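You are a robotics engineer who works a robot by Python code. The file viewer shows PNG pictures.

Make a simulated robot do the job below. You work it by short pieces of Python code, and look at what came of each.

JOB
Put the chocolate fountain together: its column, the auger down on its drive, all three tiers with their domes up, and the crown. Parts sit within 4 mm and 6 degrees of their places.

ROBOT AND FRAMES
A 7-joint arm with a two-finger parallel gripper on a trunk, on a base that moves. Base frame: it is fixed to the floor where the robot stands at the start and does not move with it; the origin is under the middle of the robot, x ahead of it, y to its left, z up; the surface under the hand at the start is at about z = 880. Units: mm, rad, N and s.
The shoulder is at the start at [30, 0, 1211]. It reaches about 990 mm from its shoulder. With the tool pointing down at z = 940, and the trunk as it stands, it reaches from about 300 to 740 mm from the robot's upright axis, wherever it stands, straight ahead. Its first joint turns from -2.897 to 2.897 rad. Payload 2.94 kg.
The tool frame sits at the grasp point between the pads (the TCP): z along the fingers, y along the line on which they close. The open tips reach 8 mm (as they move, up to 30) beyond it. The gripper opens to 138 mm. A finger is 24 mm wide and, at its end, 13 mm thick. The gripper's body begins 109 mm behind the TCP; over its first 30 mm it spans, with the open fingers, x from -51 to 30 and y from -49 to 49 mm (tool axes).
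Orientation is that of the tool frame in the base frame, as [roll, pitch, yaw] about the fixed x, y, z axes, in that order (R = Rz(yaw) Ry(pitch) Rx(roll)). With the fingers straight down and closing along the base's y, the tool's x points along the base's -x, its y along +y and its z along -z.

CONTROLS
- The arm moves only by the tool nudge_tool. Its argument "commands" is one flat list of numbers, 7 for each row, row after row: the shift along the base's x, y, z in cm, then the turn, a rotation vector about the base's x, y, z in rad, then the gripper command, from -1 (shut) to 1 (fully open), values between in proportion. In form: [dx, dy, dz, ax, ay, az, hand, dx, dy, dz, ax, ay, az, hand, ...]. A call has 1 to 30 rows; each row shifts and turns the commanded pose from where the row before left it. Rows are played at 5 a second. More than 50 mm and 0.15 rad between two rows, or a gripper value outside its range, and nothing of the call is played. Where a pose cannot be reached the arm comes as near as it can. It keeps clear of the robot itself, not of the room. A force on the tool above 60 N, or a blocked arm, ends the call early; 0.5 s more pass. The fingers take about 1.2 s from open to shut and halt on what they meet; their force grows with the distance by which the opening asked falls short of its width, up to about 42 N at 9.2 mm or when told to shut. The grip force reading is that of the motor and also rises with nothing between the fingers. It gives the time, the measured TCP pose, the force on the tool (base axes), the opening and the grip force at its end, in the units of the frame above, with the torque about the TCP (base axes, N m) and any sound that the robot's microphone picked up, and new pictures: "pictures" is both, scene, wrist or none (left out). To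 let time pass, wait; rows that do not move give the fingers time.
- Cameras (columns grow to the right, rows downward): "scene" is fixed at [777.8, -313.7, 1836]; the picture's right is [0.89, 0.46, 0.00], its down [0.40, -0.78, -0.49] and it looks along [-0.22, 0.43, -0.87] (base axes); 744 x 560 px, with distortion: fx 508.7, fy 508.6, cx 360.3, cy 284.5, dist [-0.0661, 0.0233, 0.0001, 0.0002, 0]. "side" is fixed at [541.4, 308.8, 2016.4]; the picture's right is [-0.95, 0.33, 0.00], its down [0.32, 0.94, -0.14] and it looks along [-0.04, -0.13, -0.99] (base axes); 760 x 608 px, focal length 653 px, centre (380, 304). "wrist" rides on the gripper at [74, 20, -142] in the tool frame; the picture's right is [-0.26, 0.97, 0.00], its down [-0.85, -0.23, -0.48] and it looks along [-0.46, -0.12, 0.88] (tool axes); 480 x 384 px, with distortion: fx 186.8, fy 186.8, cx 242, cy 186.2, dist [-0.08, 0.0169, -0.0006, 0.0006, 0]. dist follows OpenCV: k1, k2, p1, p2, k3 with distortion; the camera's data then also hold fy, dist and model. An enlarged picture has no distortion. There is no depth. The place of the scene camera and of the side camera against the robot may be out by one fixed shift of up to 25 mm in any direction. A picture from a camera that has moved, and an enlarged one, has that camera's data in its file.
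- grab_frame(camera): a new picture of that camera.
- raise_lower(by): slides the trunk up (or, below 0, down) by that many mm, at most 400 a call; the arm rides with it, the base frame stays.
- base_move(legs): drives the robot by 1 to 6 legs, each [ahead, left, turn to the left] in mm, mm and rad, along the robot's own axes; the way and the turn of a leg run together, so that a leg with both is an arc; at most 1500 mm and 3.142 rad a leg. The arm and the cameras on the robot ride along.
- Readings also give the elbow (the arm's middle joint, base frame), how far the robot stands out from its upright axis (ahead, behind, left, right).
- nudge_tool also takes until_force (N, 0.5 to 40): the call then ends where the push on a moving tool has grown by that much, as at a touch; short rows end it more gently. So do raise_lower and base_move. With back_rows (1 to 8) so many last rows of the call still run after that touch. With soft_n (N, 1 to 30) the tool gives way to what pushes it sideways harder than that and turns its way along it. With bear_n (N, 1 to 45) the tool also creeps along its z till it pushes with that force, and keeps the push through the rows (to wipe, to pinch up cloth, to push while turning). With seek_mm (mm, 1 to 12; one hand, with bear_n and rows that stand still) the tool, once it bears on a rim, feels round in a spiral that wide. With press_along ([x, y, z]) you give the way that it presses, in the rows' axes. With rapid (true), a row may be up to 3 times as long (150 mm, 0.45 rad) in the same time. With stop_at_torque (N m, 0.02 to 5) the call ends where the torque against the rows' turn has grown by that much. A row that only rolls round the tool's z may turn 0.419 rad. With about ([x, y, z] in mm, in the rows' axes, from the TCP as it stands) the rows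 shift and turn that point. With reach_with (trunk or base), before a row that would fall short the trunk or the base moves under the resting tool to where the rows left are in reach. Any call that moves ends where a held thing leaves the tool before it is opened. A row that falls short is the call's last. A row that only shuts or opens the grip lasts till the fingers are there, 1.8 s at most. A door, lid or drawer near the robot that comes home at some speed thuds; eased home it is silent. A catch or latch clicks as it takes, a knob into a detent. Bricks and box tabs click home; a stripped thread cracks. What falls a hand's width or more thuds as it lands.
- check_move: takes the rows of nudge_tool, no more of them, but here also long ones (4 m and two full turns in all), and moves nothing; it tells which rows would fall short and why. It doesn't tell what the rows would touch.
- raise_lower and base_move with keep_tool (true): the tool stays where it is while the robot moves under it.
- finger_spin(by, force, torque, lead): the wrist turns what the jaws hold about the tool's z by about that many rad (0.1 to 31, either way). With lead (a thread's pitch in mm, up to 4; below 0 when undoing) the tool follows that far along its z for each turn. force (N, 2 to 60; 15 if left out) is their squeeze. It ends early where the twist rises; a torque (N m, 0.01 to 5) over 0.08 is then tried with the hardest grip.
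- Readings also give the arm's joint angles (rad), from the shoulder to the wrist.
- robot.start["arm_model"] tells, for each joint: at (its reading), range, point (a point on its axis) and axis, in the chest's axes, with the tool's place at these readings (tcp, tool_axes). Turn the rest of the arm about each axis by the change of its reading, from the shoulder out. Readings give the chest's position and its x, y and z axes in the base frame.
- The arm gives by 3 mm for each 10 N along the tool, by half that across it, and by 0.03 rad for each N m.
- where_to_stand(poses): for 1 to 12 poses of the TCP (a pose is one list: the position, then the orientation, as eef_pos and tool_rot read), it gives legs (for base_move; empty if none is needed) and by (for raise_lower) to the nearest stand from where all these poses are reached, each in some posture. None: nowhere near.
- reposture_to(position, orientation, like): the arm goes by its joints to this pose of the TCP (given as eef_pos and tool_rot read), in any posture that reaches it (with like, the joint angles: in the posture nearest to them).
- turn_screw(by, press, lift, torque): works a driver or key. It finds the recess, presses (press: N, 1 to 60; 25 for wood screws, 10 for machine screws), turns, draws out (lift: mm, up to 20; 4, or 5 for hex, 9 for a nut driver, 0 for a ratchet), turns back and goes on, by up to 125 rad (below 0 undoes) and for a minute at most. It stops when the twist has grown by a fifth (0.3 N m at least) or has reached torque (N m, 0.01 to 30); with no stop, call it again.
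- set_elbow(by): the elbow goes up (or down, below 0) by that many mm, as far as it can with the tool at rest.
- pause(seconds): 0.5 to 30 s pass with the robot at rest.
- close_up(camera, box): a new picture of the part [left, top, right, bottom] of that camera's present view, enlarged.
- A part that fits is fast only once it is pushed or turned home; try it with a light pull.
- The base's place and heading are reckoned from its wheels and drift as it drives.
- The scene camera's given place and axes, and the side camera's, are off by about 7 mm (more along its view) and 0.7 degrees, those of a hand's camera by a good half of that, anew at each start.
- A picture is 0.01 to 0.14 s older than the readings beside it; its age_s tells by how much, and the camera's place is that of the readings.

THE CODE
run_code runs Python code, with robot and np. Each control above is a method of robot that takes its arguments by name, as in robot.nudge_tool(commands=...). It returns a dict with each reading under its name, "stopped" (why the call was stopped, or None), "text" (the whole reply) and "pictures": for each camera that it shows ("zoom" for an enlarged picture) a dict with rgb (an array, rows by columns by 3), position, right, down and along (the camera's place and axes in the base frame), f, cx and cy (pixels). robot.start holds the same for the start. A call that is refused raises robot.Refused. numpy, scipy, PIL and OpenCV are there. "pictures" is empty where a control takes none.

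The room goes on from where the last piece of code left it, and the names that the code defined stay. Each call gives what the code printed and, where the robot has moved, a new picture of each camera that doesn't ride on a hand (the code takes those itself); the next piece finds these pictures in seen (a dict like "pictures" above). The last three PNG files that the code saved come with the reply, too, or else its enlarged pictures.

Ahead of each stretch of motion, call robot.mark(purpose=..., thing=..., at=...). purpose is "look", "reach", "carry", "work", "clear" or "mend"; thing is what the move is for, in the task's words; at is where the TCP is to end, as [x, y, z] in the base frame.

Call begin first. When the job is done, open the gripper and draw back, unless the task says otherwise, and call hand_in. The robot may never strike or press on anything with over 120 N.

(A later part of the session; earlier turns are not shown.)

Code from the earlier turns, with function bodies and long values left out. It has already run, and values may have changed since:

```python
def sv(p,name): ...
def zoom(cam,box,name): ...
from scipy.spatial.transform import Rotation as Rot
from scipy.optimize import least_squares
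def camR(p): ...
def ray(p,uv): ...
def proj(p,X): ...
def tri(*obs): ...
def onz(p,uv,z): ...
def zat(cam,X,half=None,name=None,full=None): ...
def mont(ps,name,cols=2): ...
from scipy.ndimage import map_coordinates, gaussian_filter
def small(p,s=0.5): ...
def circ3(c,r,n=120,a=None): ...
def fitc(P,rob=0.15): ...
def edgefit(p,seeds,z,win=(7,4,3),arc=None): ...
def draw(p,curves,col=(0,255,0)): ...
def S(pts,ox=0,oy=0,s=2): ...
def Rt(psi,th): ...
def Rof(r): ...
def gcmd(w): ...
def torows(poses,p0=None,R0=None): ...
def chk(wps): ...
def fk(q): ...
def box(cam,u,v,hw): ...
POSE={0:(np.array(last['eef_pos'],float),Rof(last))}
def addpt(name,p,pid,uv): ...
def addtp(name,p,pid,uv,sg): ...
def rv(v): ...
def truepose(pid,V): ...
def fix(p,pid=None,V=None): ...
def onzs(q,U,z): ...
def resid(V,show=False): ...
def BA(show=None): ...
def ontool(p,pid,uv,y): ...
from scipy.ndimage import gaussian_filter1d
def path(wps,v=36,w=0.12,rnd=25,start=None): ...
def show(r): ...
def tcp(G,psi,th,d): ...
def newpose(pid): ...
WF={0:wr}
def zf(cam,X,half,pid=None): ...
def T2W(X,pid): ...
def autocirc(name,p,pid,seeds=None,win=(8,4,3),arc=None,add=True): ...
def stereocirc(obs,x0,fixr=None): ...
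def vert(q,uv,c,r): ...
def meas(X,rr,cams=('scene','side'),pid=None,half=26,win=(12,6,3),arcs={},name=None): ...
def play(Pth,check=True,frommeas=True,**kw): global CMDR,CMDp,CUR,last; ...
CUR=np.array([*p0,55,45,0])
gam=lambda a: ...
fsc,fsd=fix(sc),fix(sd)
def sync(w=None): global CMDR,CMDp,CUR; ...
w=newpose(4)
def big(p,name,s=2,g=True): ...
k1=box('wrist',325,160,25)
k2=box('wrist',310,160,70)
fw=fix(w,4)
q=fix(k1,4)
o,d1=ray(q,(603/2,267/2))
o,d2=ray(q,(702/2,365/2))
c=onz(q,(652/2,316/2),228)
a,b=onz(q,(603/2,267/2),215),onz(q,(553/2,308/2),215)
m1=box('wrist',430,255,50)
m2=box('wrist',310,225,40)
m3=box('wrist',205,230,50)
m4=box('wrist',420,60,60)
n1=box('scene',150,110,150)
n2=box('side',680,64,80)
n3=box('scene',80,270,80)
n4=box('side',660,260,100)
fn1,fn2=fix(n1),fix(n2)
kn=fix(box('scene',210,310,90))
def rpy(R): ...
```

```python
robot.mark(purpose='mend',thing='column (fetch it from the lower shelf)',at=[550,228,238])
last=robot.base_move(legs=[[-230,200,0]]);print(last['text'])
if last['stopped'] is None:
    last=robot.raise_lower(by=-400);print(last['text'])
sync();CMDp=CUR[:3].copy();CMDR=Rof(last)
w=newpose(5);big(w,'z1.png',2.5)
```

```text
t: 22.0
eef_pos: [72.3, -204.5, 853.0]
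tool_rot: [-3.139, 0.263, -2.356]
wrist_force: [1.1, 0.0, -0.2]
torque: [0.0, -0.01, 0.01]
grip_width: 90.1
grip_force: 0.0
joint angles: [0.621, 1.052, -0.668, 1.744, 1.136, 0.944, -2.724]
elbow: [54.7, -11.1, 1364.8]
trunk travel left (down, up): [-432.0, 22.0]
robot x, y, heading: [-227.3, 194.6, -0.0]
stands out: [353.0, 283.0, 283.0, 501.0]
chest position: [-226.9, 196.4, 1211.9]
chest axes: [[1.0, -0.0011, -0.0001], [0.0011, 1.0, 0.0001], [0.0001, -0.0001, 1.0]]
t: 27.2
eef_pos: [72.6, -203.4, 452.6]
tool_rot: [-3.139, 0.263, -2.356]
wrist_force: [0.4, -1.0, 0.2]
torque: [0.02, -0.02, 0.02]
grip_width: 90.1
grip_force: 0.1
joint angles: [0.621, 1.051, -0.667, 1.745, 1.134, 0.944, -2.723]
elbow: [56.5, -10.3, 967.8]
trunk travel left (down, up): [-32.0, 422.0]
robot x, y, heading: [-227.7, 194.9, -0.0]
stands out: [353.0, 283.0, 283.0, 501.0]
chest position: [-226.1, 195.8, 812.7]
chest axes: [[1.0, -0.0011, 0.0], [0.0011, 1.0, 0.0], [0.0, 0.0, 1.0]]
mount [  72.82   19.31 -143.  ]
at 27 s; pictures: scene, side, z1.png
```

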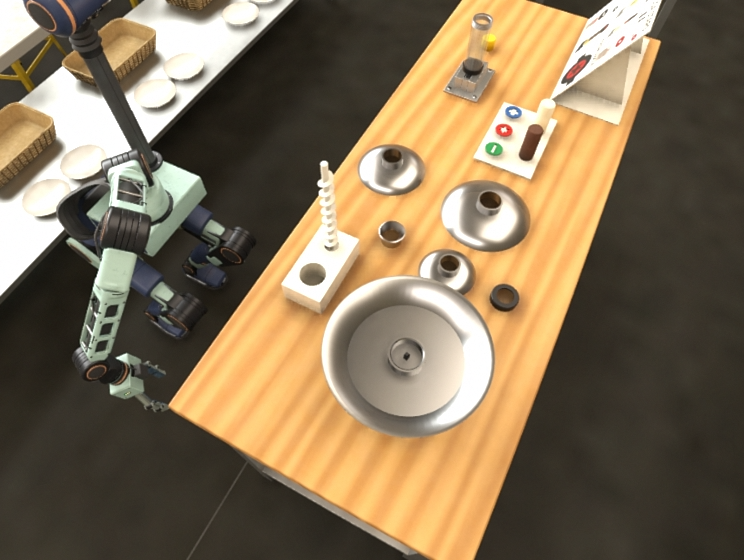

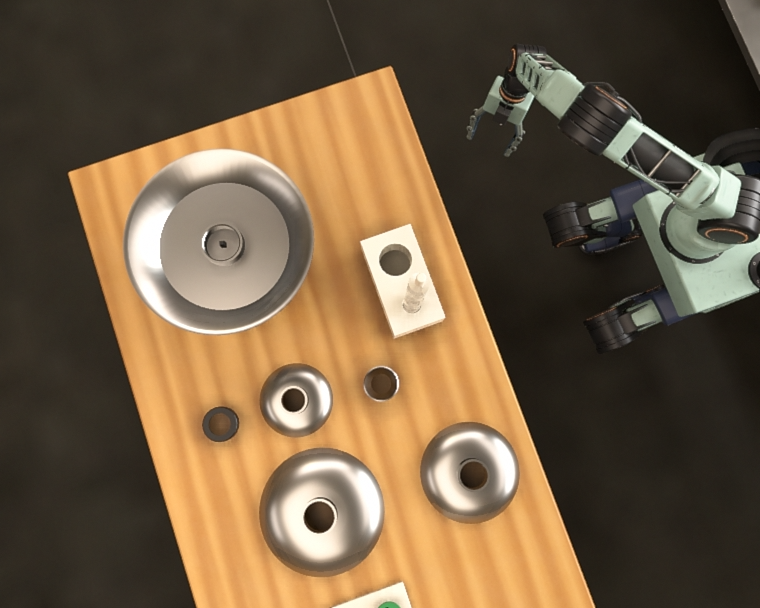

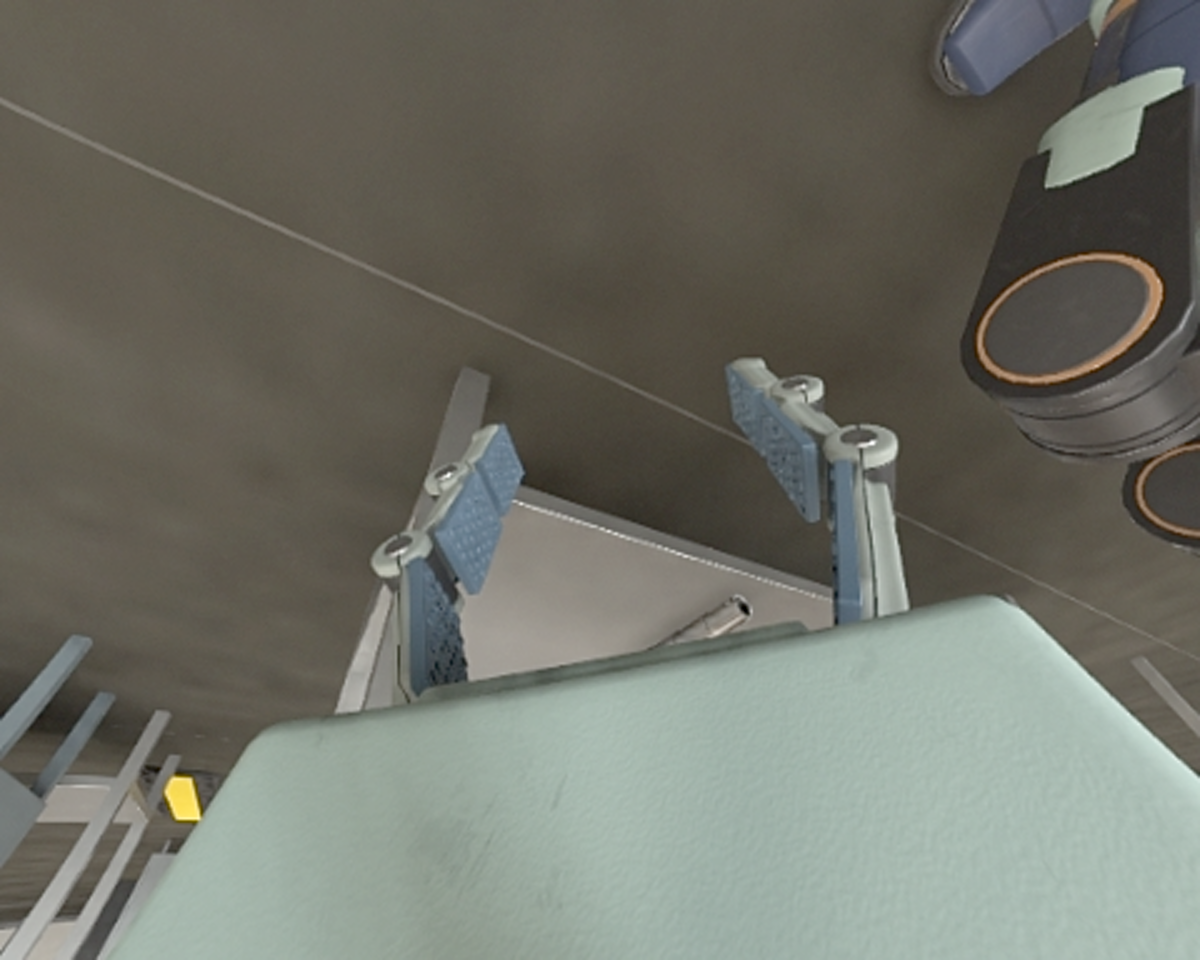

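```python
k3=box('wrist',288,246,22);big(k3,'z1.png')
def Rt(psi,th,ro=0):
    p,t=np.radians([psi,th])
    z=np.array([np.sin(t)*np.cos(p),np.sin(t)*np.sin(p),-np.cos(t)]);y=np.array([-np.sin(p),np.cos(p),0])
    return np.c_[np.cross(y,z),y,z]@Rot.from_euler('z',ro,degrees=True).as_matrix()
def RW(x): return Rt(x[3],x[4],x[6] if len(x)>6 else 0)
def ext(x): return list(x)+[0]*(7-len(x))
def path(wps,v=36,w=0.12,rnd=25,start=None,ramp=2.5):
    W=np.array([ext(CUR if start is None else start)]+[ext(x) for x in wps],float)
    def cost(a,b): return max(np.linalg.norm(b[:3]-a[:3])/v,np.radians(np.linalg.norm((b-a)[[3,4,6]]))/w,abs(b[5]-a[5])/20,1e-6)
    s=np.r_[0,np.cumsum([cost(a,b) for a,b in zip(W[:-1],W[1:])])]
    n=400;u=np.linspace(0,s[-1],n);D=np.array([np.interp(u,s,W[:,k]) for k in range(7)]).T
    if len(W)>2 and rnd>0:
        sg=min(rnd/v/(s[-1]/n),90);m=int(4*sg)+1
        E=np.r_[2*D[0]-D[m:0:-1],D,2*D[-1]-D[-2:-m-2:-1]];D=gaussian_filter1d(E,sg,axis=0)[m:-m]
        u=np.r_[0,np.cumsum([cost(a,b) for a,b in zip(D[:-1],D[1:])])]
    L=u[-1];N=1
    while True:
        k=np.arange(N)+0.5;sp=np.minimum(1,np.minimum(k,N-k)/ramp)
        if sp.sum()>=L: break
        N+=1
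    t=np.cumsum(sp)/sp.sum()*L
    out=np.array([np.interp(t,u,D[:,k]) for k in range(7)]).T;out[-1]=W[-1];return out
def play(Pth,check=True,**kw):
    "rows run from the commanded pose that the last call left"
    global last,CUR,CMDp,CMDR
    rows=torows([(x[:3],RW(x),gcmd(x[5])) for x in Pth],CMDp,CMDR)
    if check:
        c=robot.check_move(commands=rows)['text']
        if 'every row' not in c: print(c);raise RuntimeError('reach')
    last=robot.nudge_tool(commands=rows,**kw);CUR=np.array(ext(Pth[-1]),float);CMDp=CUR[:3].copy();CMDR=RW(CUR)
    print(len(Pth),'rows; err',np.array(last['eef_pos'])-CMDp,Rot.from_matrix(Rof(last)@CMDR.T).as_rotvec()*1000);show(last)
    for l in last['text'].split('\n'):
        if not any(l.startswith(k) for k in ('t:','eef','tool_rot','wrist_f','torque','grip_','joint','trunk t','robot x','stands','chest')): print('  >',l)
    if last['stopped']: CMDp=np.array(last['eef_pos'],float);CMDR=Rof(last);CUR[:3]=CMDp
    return last
def clear(Pth):
    sh=np.array(last['chest position'])+[30,0,0];out=[]
    for x in Pth:
        W=x[:3]-272*RW(x)[:,2];d=np.linalg.norm(W-sh);u=(W-sh)/d;n=np.array([0,0,1.])-u[2]*u;n/=np.linalg.norm(n)
        a=(361.6**2-351.6**2+d*d)/2/d;E=sh+a*u+np.sqrt(max(361.6**2-a*a,0))*n
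        pts=np.r_[np.linspace(E,W,30),np.linspace(W,x[:3],20)]
        dd=np.hypot(np.maximum(326-pts[:,0],0),np.maximum(np.maximum(830-pts[:,2],pts[:,2]-877),0));out.append((round(d),round(dd.min())))
    return out
G=np.array([558,228,229.])
Pth=path([[250,-40,440,25,30,90],[380,200,400,0,40,90],[*tcp(G,-5,40,112),-5,40,90]],v=38,rnd=50)
print(Pth[:,:5]);print(clear(Pth))
print(robot.check_move(commands=torows([(x[:3],RW(x),0) for x in list(Pth)+[[*tcp(G,-5,40,12),-5,40,90]]]))['text'])
```

```text
[[  77.99 -198.43  452.22   44.37   15.52]
 [  94.17 -183.53  451.07   42.54   16.88]
 [ 121.14 -158.69  449.15   39.51   19.15]
 [ 148.1  -133.84  447.23   36.47   21.42]
 [ 174.99 -108.92  445.28   33.43   23.69]
 [ 201.54  -83.64  443.19   30.37   25.91]
 [ 226.97  -57.29  440.63   27.25   28.03]
 [ 250.14  -29.03  437.22   24.05   29.93]
 [ 270.52    1.17  432.85   20.77   31.55]
 [ 288.92   32.54  427.85   17.46   32.99]
 [ 306.48   64.36  422.59   14.13   34.34]
 [ 323.88   96.24  417.21   10.81   35.67]
 [ 341.59  127.87  411.42    7.5    36.98]
 [ 360.68  158.32  404.      4.29   38.21]
 [ 382.99  184.95  392.41    1.39   39.19]
 [ 408.89  204.25  375.2    -0.88   39.74]
 [ 436.33  217.05  354.48   -2.54   39.94]
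 [ 464.06  226.95  332.56   -3.94   39.99]
 [ 480.73  232.46  319.24   -4.74   40.  ]
 [ 486.28  234.27  314.8    -5.     40.  ]]
[(507, 321), (501, 312), (492, 298), (483, 284), (475, 271), (467, 258), (459, 246), (449, 234), (440, 223), (431, 212), (426, 201), (424, 190), (428, 179), (438, 169), (458, 159), (488, 149), (522, 143), (558, 140), (580, 142), (587, 143)]
every row is in reach
at 27 s; pictures: scene, side, z1.png
```

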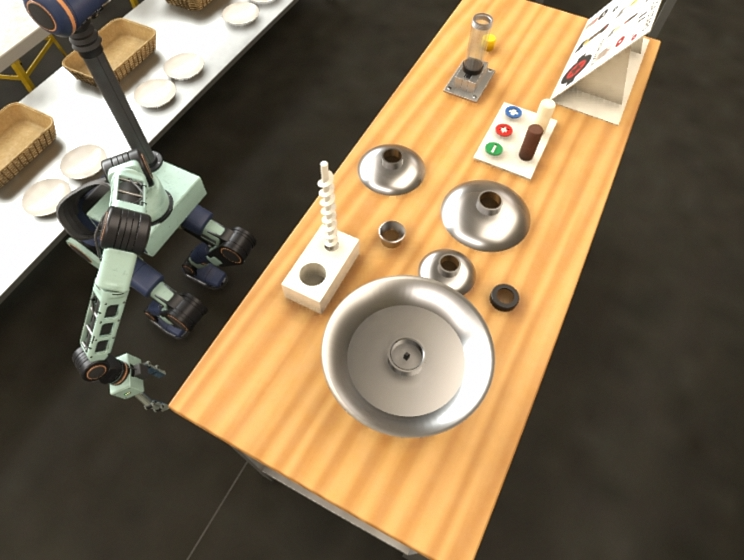

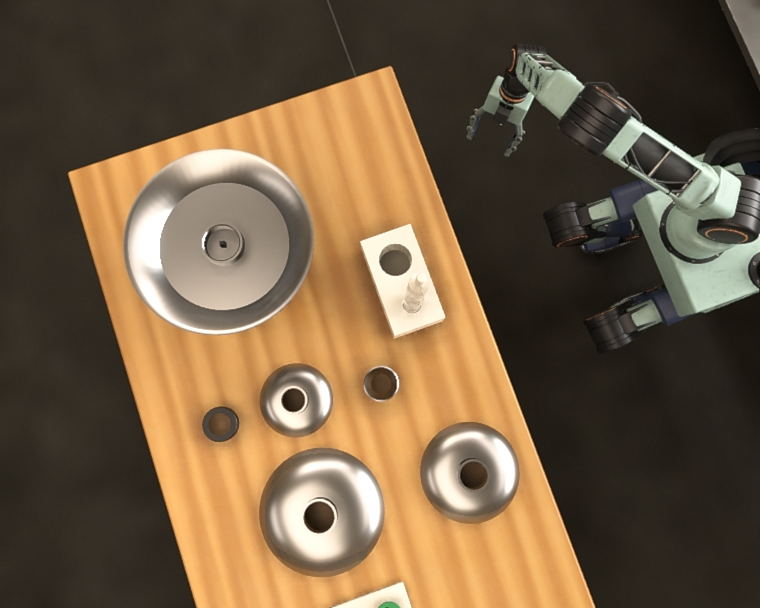

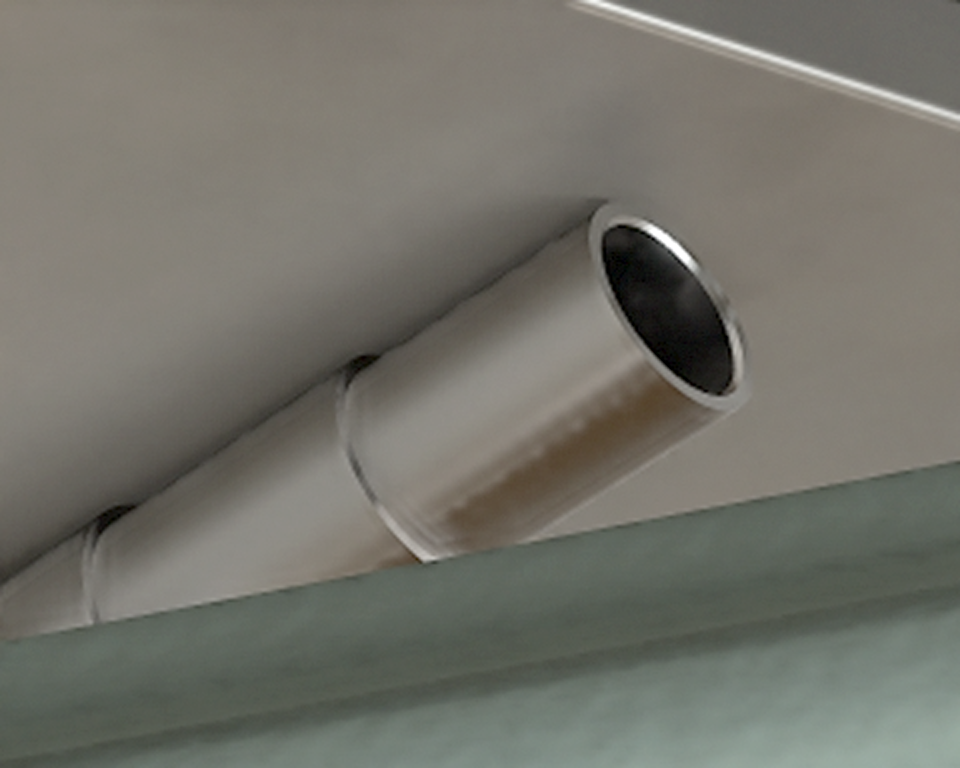

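```python
print('thin end',tri((fix(k1,4),(652/2,316/2)),(fix(k3,5),(669/2,306/2))))
robot.mark(purpose='mend',thing='column (reach to it on the shelf)',at=[float(a) for a in tcp(G,-5,40,12)])
r=play(Pth)
w=newpose(6);big(w,'z1.png',2.5)
k4=zf('wrist',[520,230,229],100,6);big(k4,'z2.png',2.5)
```

```text
thin end (array([400.29, 227.43, 241.85]), array([0.46, 0.46]))
20 rows; err [ 1.52 -0.07  0.2 ] [1.84 7.   1.69]
{'stopped': None, 't': 31.6, 'eef_pos': [487.8, 234.2, 315.0], 'tool_rot': [3.14, 0.691, 3.055], 'wrist_force': [-0.2, -0.4, 0.8], 'torque': [0.02, -0.02, 0.01], 'grip_width': 90.1, 'grip_force': 0.0, 'joint angles': [-0.545, 1.536, -0.627, 1.398, 2.702, 0.377, -1.899], 'chest position': [-226.3, 197.5, 809.7]}
  > elbow: [120.7, 366.7, 796.3]
mount [  74.02   19.35 -141.77]
at 32 s; pictures: scene, side, z1.png, z2.png
```

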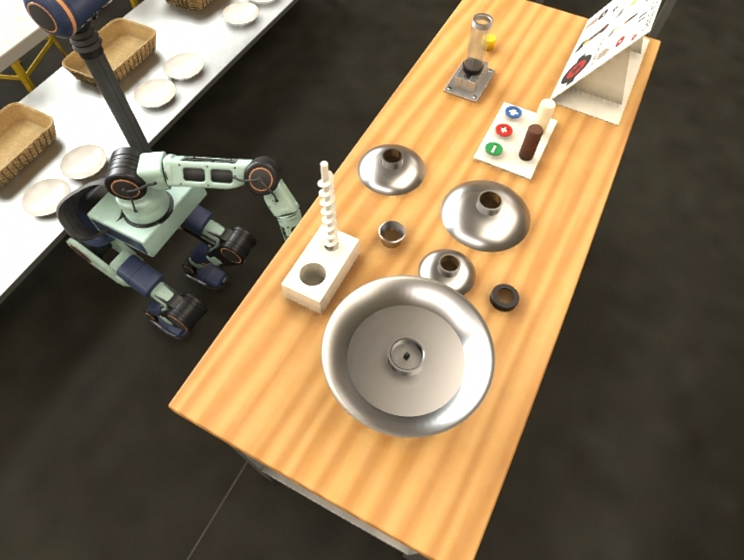

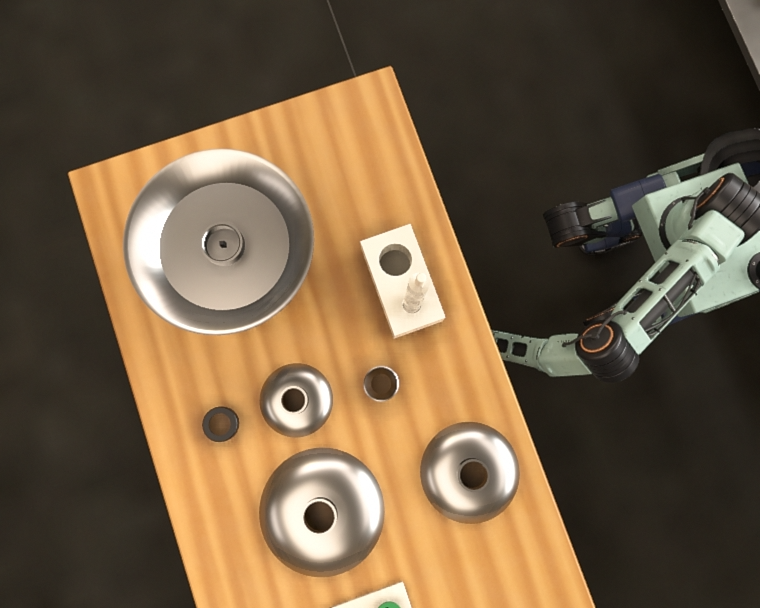

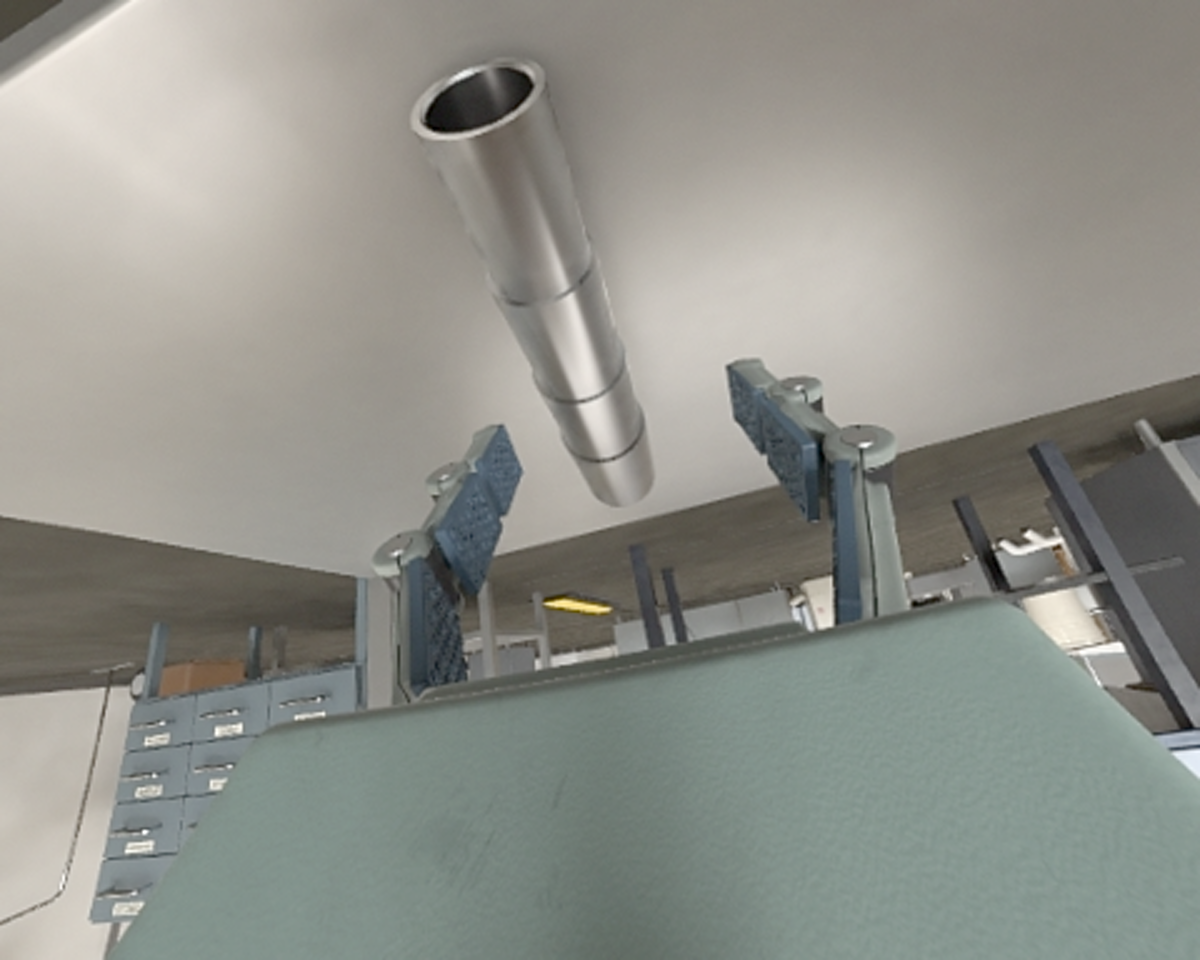

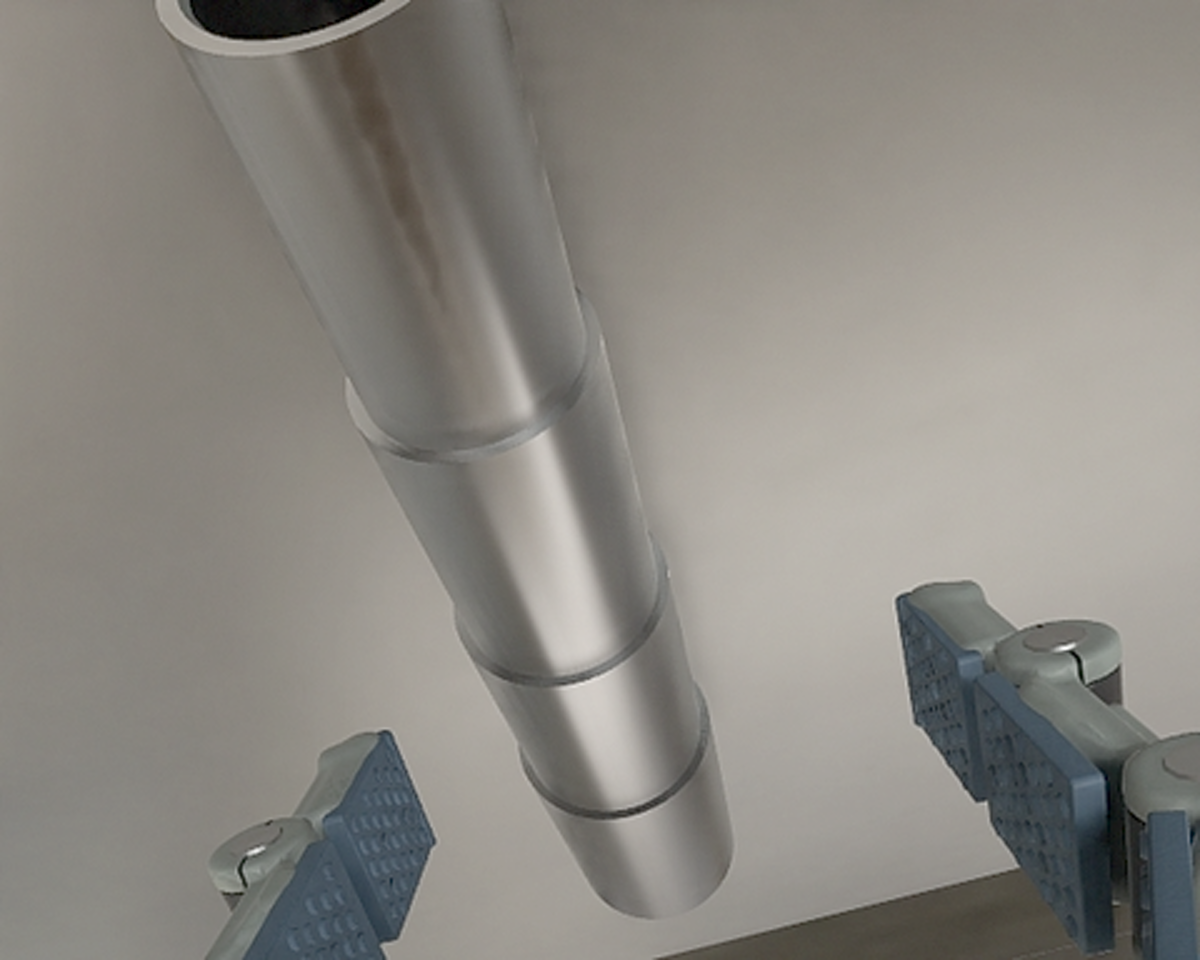

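```python
def ring(c,d,r,n=120):
    a=np.cross(d,[0.3,0.9,0.2]);a/=np.linalg.norm(a);b=np.cross(d,a);t=np.linspace(0,2*np.pi,n,endpoint=False)
    return c+r*(np.cos(t)[:,None]*a+np.sin(t)[:,None]*b)
def pixdist(q,U,c,d,r):
    C_=proj(q,ring(c,d,r,360));T=np.roll(C_,-1,0)-np.roll(C_,1,0);N_=np.c_[T[:,1],-T[:,0]];N_/=np.linalg.norm(N_,axis=1)[:,None]
    j=np.linalg.norm(U[:,None]-C_[None],axis=2).argmin(1);return ((U-C_[j])*N_[j]).sum(1)
def snap(q,U,N_,w,thr=0.3):
    im=np.stack([gaussian_filter(np.sqrt(q['rgb'][...,k].astype(float)),0.8) for k in range(3)]);t=np.arange(-w-1,w+1.01,0.25);pts=[]
    for u,n in zip(U,N_):
        s=u+t[:,None]*n
        if s.min()<1 or s[:,0].max()>im.shape[2]-2 or s[:,1].max()>im.shape[1]-2: continue
        v=np.stack([map_coordinates(im[k],[s[:,1],s[:,0]],order=1) for k in range(3)]);g=np.linalg.norm(v[:,8:]-v[:,:-8],axis=0);j=g.argmax()
        if g[j]>thr and 0<j<len(g)-1: pts.append(s[j+4])
    return np.array(pts)
def ringedges(q,c,d,r,w,front=False):
    X=ring(c,d,r);U=proj(q,X);T=np.roll(U,-1,0)-np.roll(U,1,0);N_=np.c_[T[:,1],-T[:,0]];N_/=np.linalg.norm(N_,axis=1)[:,None]
    ok=np.ones(len(X),bool)
    if front: v=q['position']-X;ok=((X-c)*v).sum(1)/r/np.linalg.norm(v,axis=1)>0.03
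    return snap(q,U[ok],N_[ok],w)
COL=[(0,19.6),(60.2,22.1),(125.4,24.6),(190.5,27.1),(None,27.1)]
def fitcol(obs,top,d,L=275,fixL=False):
    def un(x): dd=x[3:6]/np.linalg.norm(x[3:6]);return x[:3],dd,x[6]
    def f(x):
        t,dd,LL=un(x);return np.concatenate([pixdist(q,np.array(U,float),t+dd*(COL[i][0] if i<4 else LL),dd,COL[i][1]) for q,i,U in obs if len(U)]+[[(np.linalg.norm(x[3:6])-1)*10,(LL-L)*(10 if fixL else 0.01)]])
    o=least_squares(f,[*top,*d,L],loss='cauchy',f_scale=0.7,x_scale=[1,1,1,.01,.01,.01,1]);print('rms',np.median(np.abs(o.fun)).round(2),len(o.fun));return un(o.x)
k5=box('wrist',192,42,36);k6=box('wrist',240,178,32)
q4,q5,q6=fix(k4,6),fix(k5,6),fix(k6,6);qw=fix(w,6)
s=lambda L_:np.array(L_,float)/2.5
obs=[(qw,0,s([(411,120),(505,57),(546,78),(450,141)])),(q4,1,s([(346,395),(450,463),(540,440),(602,345)])),(q4,2,s([(456,625),(550,686),(620,667),(669,585)])),(q4,3,s([(521,760),(610,820),(670,800),(709,735)])),(q4,4,s([(600,895),(660,919),(715,895),(733,850)]))]
top,d,L=fitcol(obs,[400,227,242],[1,-.08,.03]);print(top,d*100,L)
for ww in (5,3):
    obs=[(q,i,ringedges(q,top+d*(COL[i][0] if i<4 else L),d,COL[i][1],ww if q is not q4 else 1.5,i>0)) for q,i in ((q5,0),(q4,1),(q6,2),(q6,3),(q6,4))]
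    top,d,L=fitcol(obs,top,d,L);print(top,d*100,L)
mont([draw(q,[ring(top+d*(a if a is not None else L),d,r_,50) for a,r_ in COL]) for q in (q5,q4,q6)],'z1.png',3)
```

```text
rms 0.22 22
[403.56 230.78 237.78] [ 99.15 -12.47   3.73] 276.164964777794
rms 0.18 278
[403.51 230.62 237.48] [ 99.14 -12.52   3.8 ] 275.8255499877961
rms 0.21 289
[403.51 230.62 237.48] [ 99.14 -12.53   3.79] 275.9911698703974
at 32 s; pictures: z1.png
```

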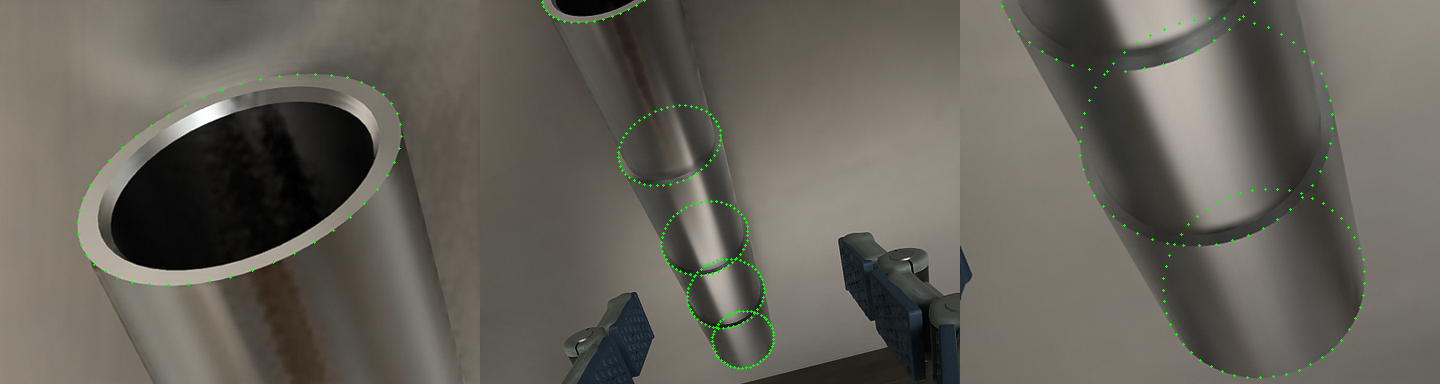

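```python
G=top+157*d;psi=float(np.degrees(np.arctan2(d[1],d[0])));T=tcp(G,psi,40,12.5);print(G,psi,T)
robot.mark(purpose='mend',thing='column (grip it on the shelf)',at=[float(a) for a in T])
Pth=path([[*tcp(G,psi,40,55),psi,40,84],[*T,psi,40,70]],v=20,rnd=12)
Pth=np.r_[Pth,[ext([*T,psi,40,58]),ext([*T,psi,40,0]),ext([*T,psi,40,0])]]
r=play(Pth)
def track(pid,top,d,name='z1.png',wins=(8,4,2)):
    ps=[]
    for i in range(5):
        X=top+d*(COL[i][0] if i<4 else L);u=proj(fix(WF[pid],pid),X)[0]
        if 0<u[0]<480 and -10<u[1]<384:
            dist=np.linalg.norm(X-WF[pid]['position']);ps.append((fix(zf('wrist',X,float(np.clip(9000/dist,28,90)),pid),pid),i))
    for ww in wins:
        obs=[(q,i,ringedges(q,top+d*(COL[i][0] if i<4 else L),d,COL[i][1],ww,i>0)) for q,i in ps]
        top,d,_=fitcol(obs,top,d,L,True)
    mont([draw(q,[ring(top+d*(a if a is not None else L),d,r_,50) for a,r_ in COL]) for q,_ in ps]+[WF[pid]],name,3)
    t,R=POSE[pid];print('top',top,'d',d*100,'in hand',R.T@(top+157*d-t),R.T@d*100);return top,d
w=newpose(7);top,d=track(7,top,d)
```

```text
[559.16 210.96 243.43] -7.200502240617045 [551.19 211.96 253.  ]
11 rows; err [ 1.31 -0.16  0.2 ] [ 0.59  1.06 -3.54]
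{'stopped': None, 't': 34.9, 'eef_pos': [552.5, 211.8, 253.2], 'tool_rot': [3.141, 0.697, 3.012], 'wrist_force': [0.2, 0.0, 0.5], 'torque': [-0.02, 0.0, -0.01], 'grip_width': 48.4, 'grip_force': 40.7, 'joint angles': [-0.279, 1.742, -0.459, 0.857, 2.454, 0.101, -1.805], 'chest position': [-225.8, 197.1, 811.0]}
  > mean force: [0.13, 0.01, -0.02]
  > elbow: [144.5, 278.9, 718.8]
mount [  72.97   17.79 -142.33]
rms 0.15 183
rms 0.17 178
rms 0.22 178
top [403.51 229.81 238.49] d [ 99.12 -12.71   3.71] in hand [ 0.47 -1.07 11.18] [-79.01   0.17  61.3 ]
at 35 s; pictures: scene, side, z1.png
```

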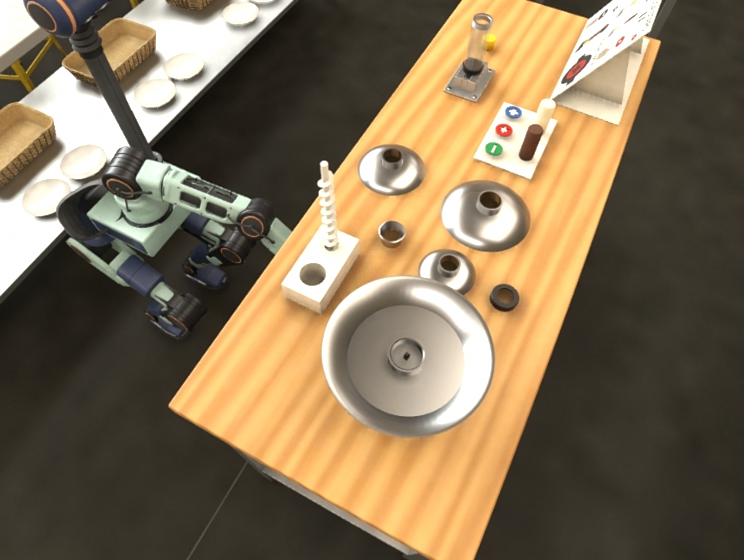

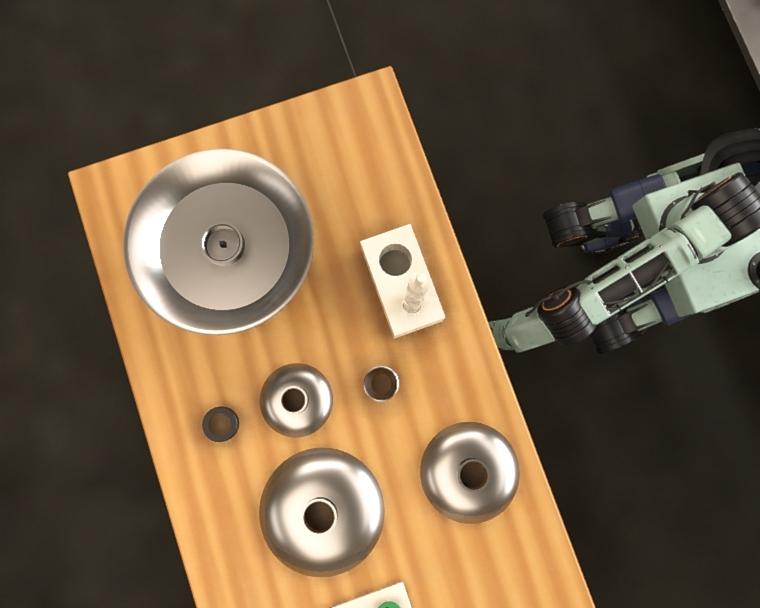

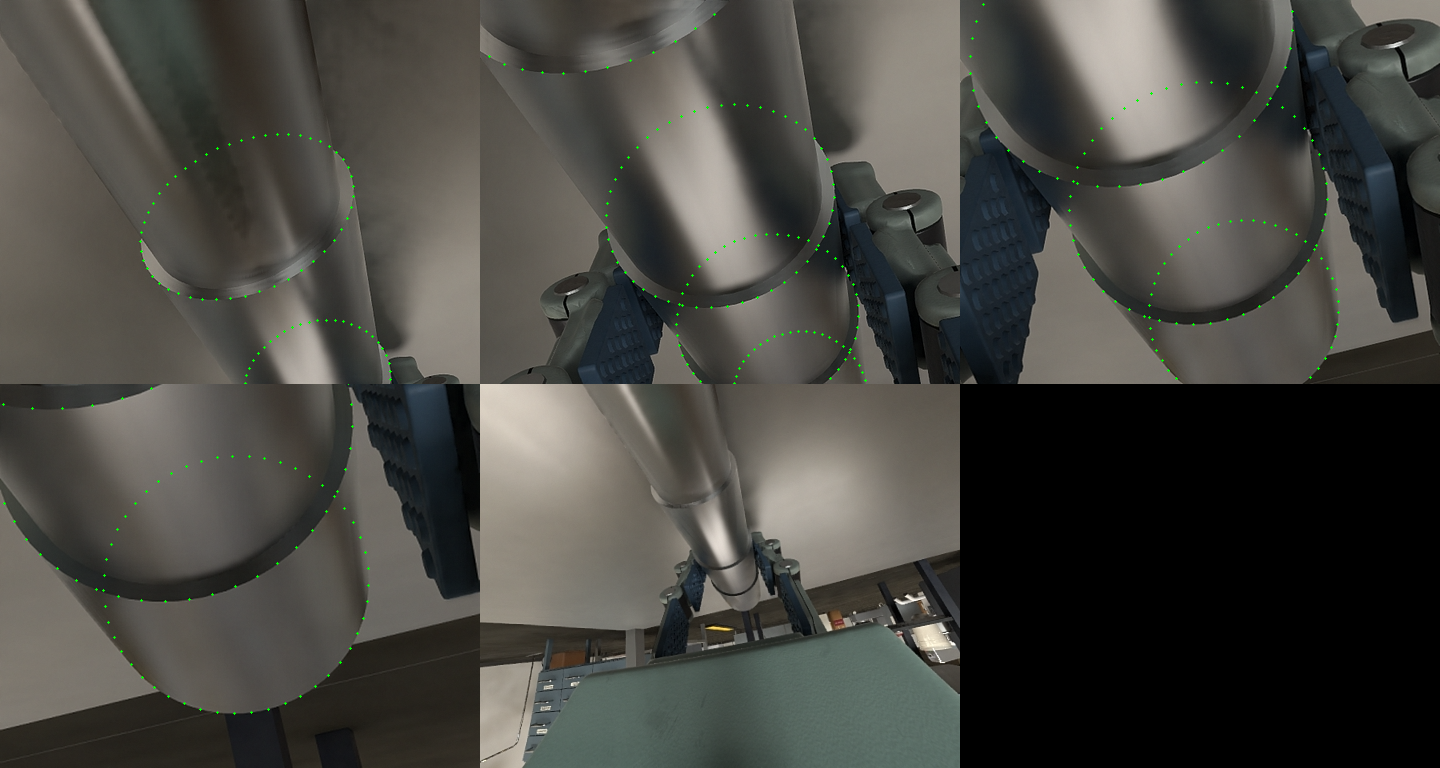

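```python
def carried(pa,pb,top,d):
    (t,R),(t2,R2)=POSE[pa],POSE[pb];ca,cb=WF[pa]['position'],WF[pb]['position'];M=camR(WF[pb]).T@camR(WF[pa]);return cb+M@(top-ca),M@d
T2=T+[-45,5,40]
robot.mark(purpose='mend',thing='column (lift it off the shelf)',at=[float(a) for a in T2])
Pth=path([[*T2,psi,40,0]],v=14);Pth=np.r_[Pth,Pth[[-1]*4]]
r=play(Pth)
w=newpose(8);top,d=track(8,*carried(7,8,top,d))
```

```text
11 rows; err [-0.89  0.64 -0.7 ] [ 0.21 -1.91 -2.54]
{'stopped': None, 't': 37.2, 'eef_pos': [505.3, 217.6, 292.3], 'tool_rot': [3.141, 0.7, 3.013], 'wrist_force': [-0.1, -0.2, -3.4], 'torque': [-0.02, 0.06, -0.03], 'grip_width': 48.4, 'grip_force': 41.3, 'joint angles': [-0.517, 1.639, -0.675, 1.255, 2.656, 0.332, -1.759], 'chest position': [-226.0, 196.2, 810.5]}
  > mean force: [0.18, -0.07, -3.85]
  > elbow: [125.1, 353.1, 761.2]
mount [  73.22   18.11 -142.07]
rms 0.2 180
rms 0.22 177
rms 0.21 177
top [356.63 235.71 277.23] d [ 99.09 -12.78   4.29] in hand [-0.06 -1.07 10.94] [-79.18  -0.01  61.08]
at 37 s; pictures: scene, side, z1.png
```

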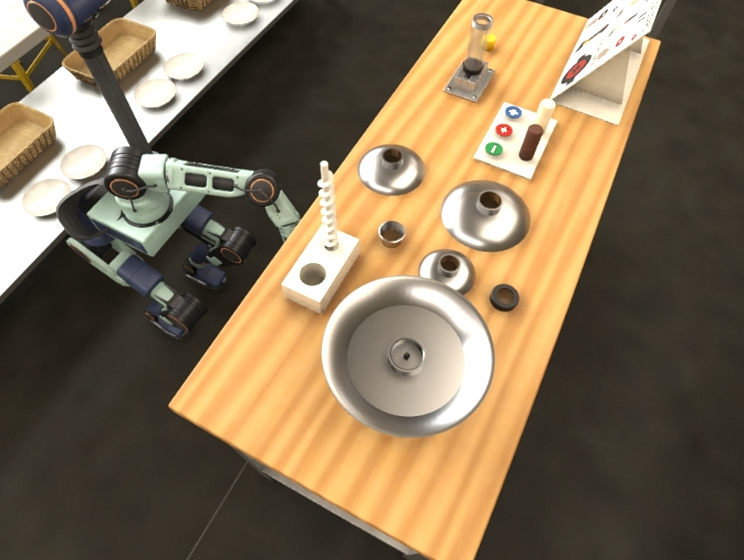

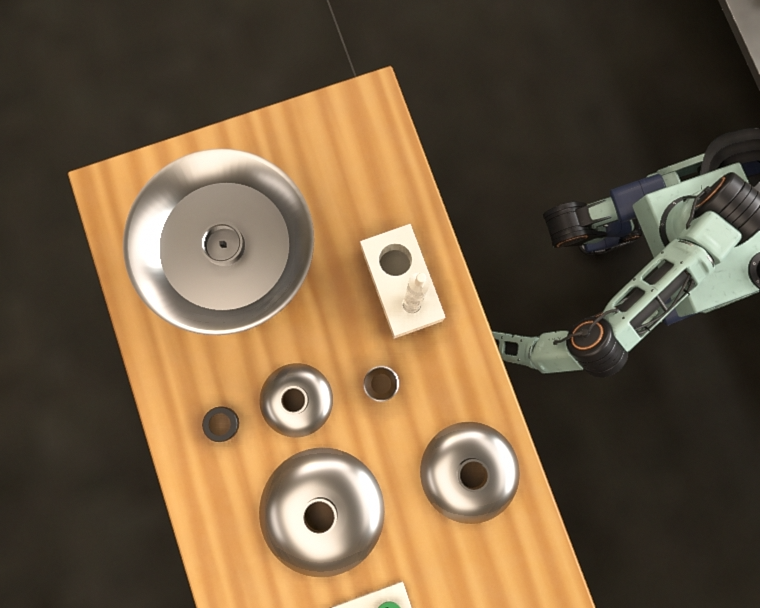

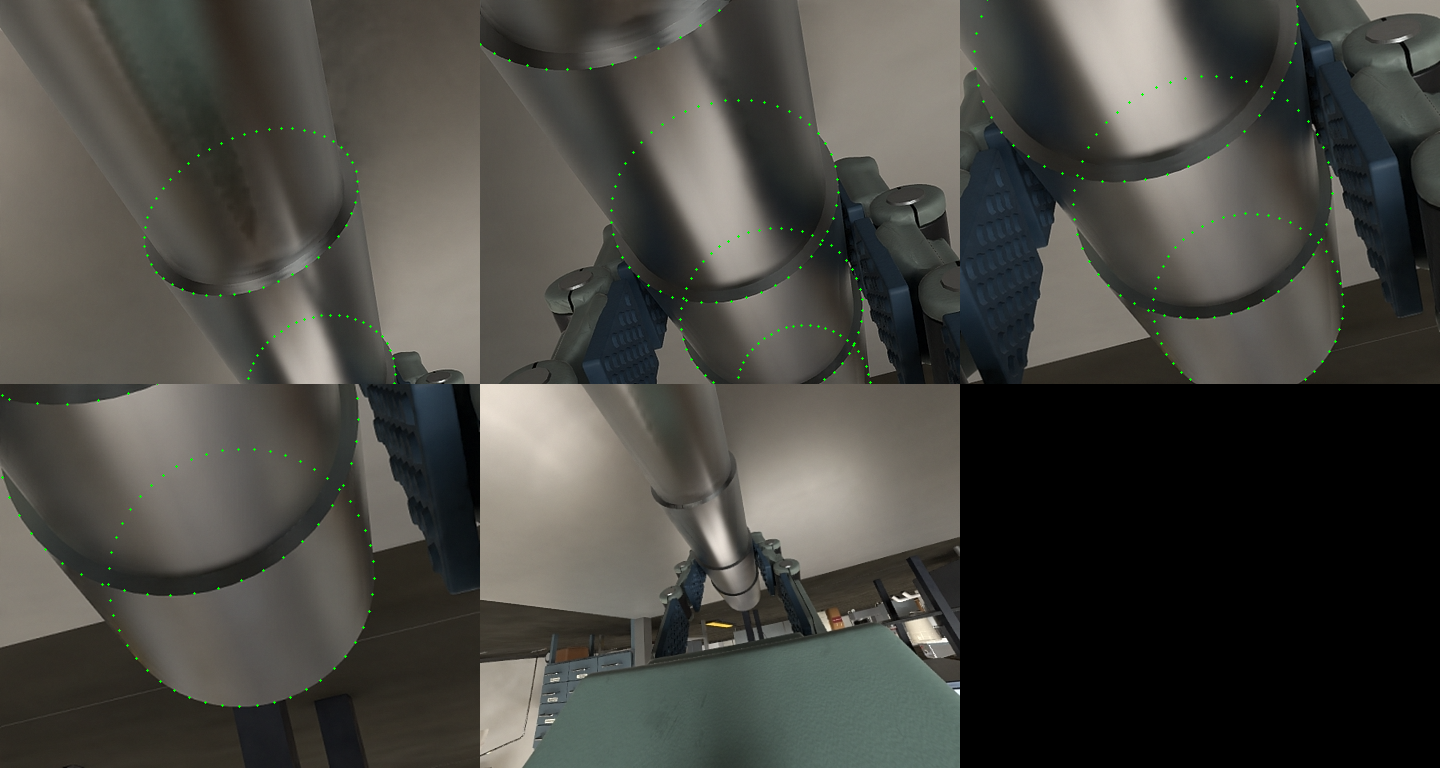

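```python
TH=52.3
Pth=path([[450,205,365,3,42,0,20],[350,150,440,22,47,0,120],[230,80,500,40,TH,0,180]],v=24,w=0.135,rnd=30)
print(len(Pth),clear(Pth))
robot.mark(purpose='mend',thing='column (bring it out and turn it upright)',at=[230,80,500])
r=play(Pth)
w=newpose(9);top,d=track(9,*carried(8,9,top,d))
```

```text
28 [(609, 150), (595, 145), (572, 140), (549, 139), (529, 140), (515, 142), (504, 145), (495, 148), (487, 151), (479, 154), (471, 158), (463, 161), (456, 165), (449, 170), (443, 174), (437, 179), (431, 184), (424, 190), (417, 198), (411, 207), (404, 217), (399, 228), (395, 239), (393, 250), (391, 261), (391, 272), (392, 278), (392, 280)]
28 rows; err [-0.4  0.  -2.2] [2.41 4.37 1.87]
{'stopped': None, 't': 43.4, 'eef_pos': [229.6, 80.0, 497.8], 'tool_rot': [-3.134, -0.911, 0.694], 'wrist_force': [-0.5, -0.5, -3.9], 'torque': [-0.02, 0.06, -0.04], 'grip_width': 48.4, 'grip_force': 41.3, 'joint angles': [0.564, 0.915, -0.222, 2.159, 1.676, 1.075, 0.129], 'chest position': [-226.1, 196.1, 810.9]}
  > elbow: [58.1, 27.5, 1006.2]
mount [  76.18   20.06 -142.27]
rms 0.18 181
rms 0.23 179
rms 0.23 179
top [238.89  85.57 650.78] d [  -0.31    0.42 -100.  ] in hand [ 3.42  0.93 10.95] [-78.99  -0.05  61.32]
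at 43 s; pictures: scene, side, z1.png
```

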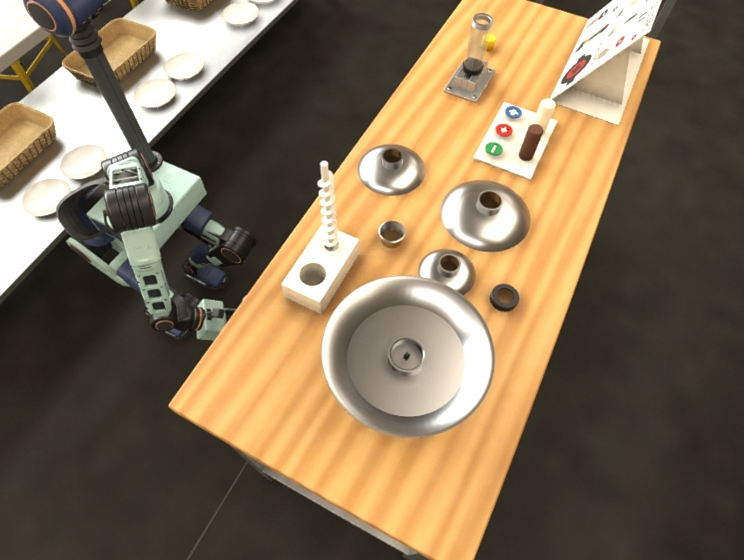

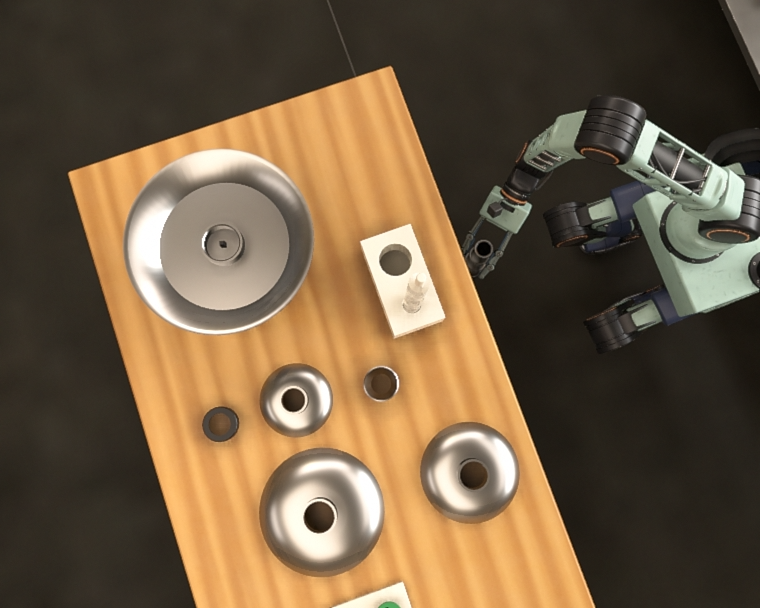

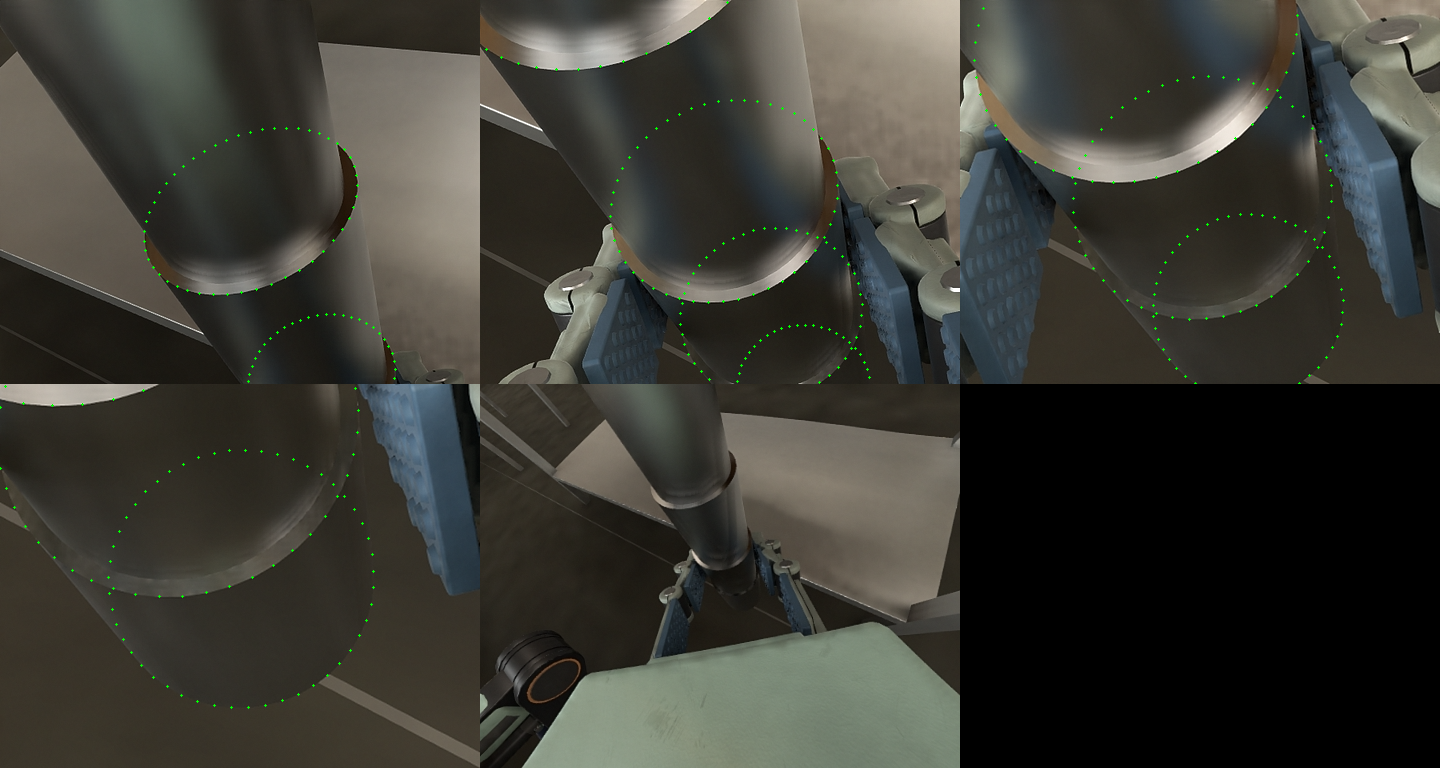

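```python
c=onz(fsd,(483,249),651);print(c);assert c[0]<265
robot.mark(purpose='mend',thing='column (bring it back up to the table)',at=[457,-115,1190])
last=robot.raise_lower(by=400);show(last);assert last['stopped'] is None and last['grip_width']>45
def sync(w=None):
    global CUR,CMDp,CMDR
    CMDp=np.array(last['eef_pos'],float);CMDR=Rof(last);CUR=np.array(ext(CUR));CUR[:3]=CMDp
sync()
r=play(path([[232,80,1190,40,TH,0,180]],v=28));assert last['stopped'] is None and last['grip_width']>45
w=newpose(10);top,d=track(10,*carried(9,10,top,d))
x=meas(top,19.6,name='z2.png',win=(40,12,4),half=36)
```

```text
[236.55  88.33 651.  ]
{'stopped': None, 't': 48.8, 'eef_pos': [230.7, 80.0, 897.4], 'tool_rot': [-3.134, -0.911, 0.694], 'wrist_force': [0.4, -0.7, -4.2], 'torque': [-0.03, 0.05, -0.04], 'grip_width': 48.4, 'grip_force': 40.3, 'joint angles': [0.564, 0.916, -0.222, 2.159, 1.677, 1.075, 0.127], 'chest position': [-226.9, 195.8, 1212.1]}
13 rows; err [-0.1  1.4  1.2] [-3.89 -3.54  2.07]
{'stopped': None, 't': 51.8, 'eef_pos': [231.9, 81.4, 1191.2], 'tool_rot': [3.133, -0.913, 0.707], 'wrist_force': [0.4, -0.3, -5.3], 'torque': [-0.01, 0.04, 0.0], 'grip_width': 48.4, 'grip_force': 40.3, 'joint angles': [0.449, 0.14, -0.342, 2.166, 1.133, 1.124, 0.97], 'chest position': [-227.1, 195.8, 1212.0]}
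  > elbow: [-124.4, 149.4, 1565.8]
mount [  74.49   22.06 -143.67]
rms 0.2 182
rms 0.23 181
rms 0.24 181
top [ 239.61   84.86 1343.74] d [   0.55   -0.36 -100.  ] in hand [1.61 3.29 9.4 ] [-79.02   0.11  61.28]
  scene [ 237.77   86.66 1343.74] 15.73 0.11 88
  side [ 236.69   88.81 1343.74] 17.72 0.123 56
circle [ 235.82   88.15 1340.94   17.02] 0.972
at 52 s; pictures: scene, side, z1.png, z2.png
```

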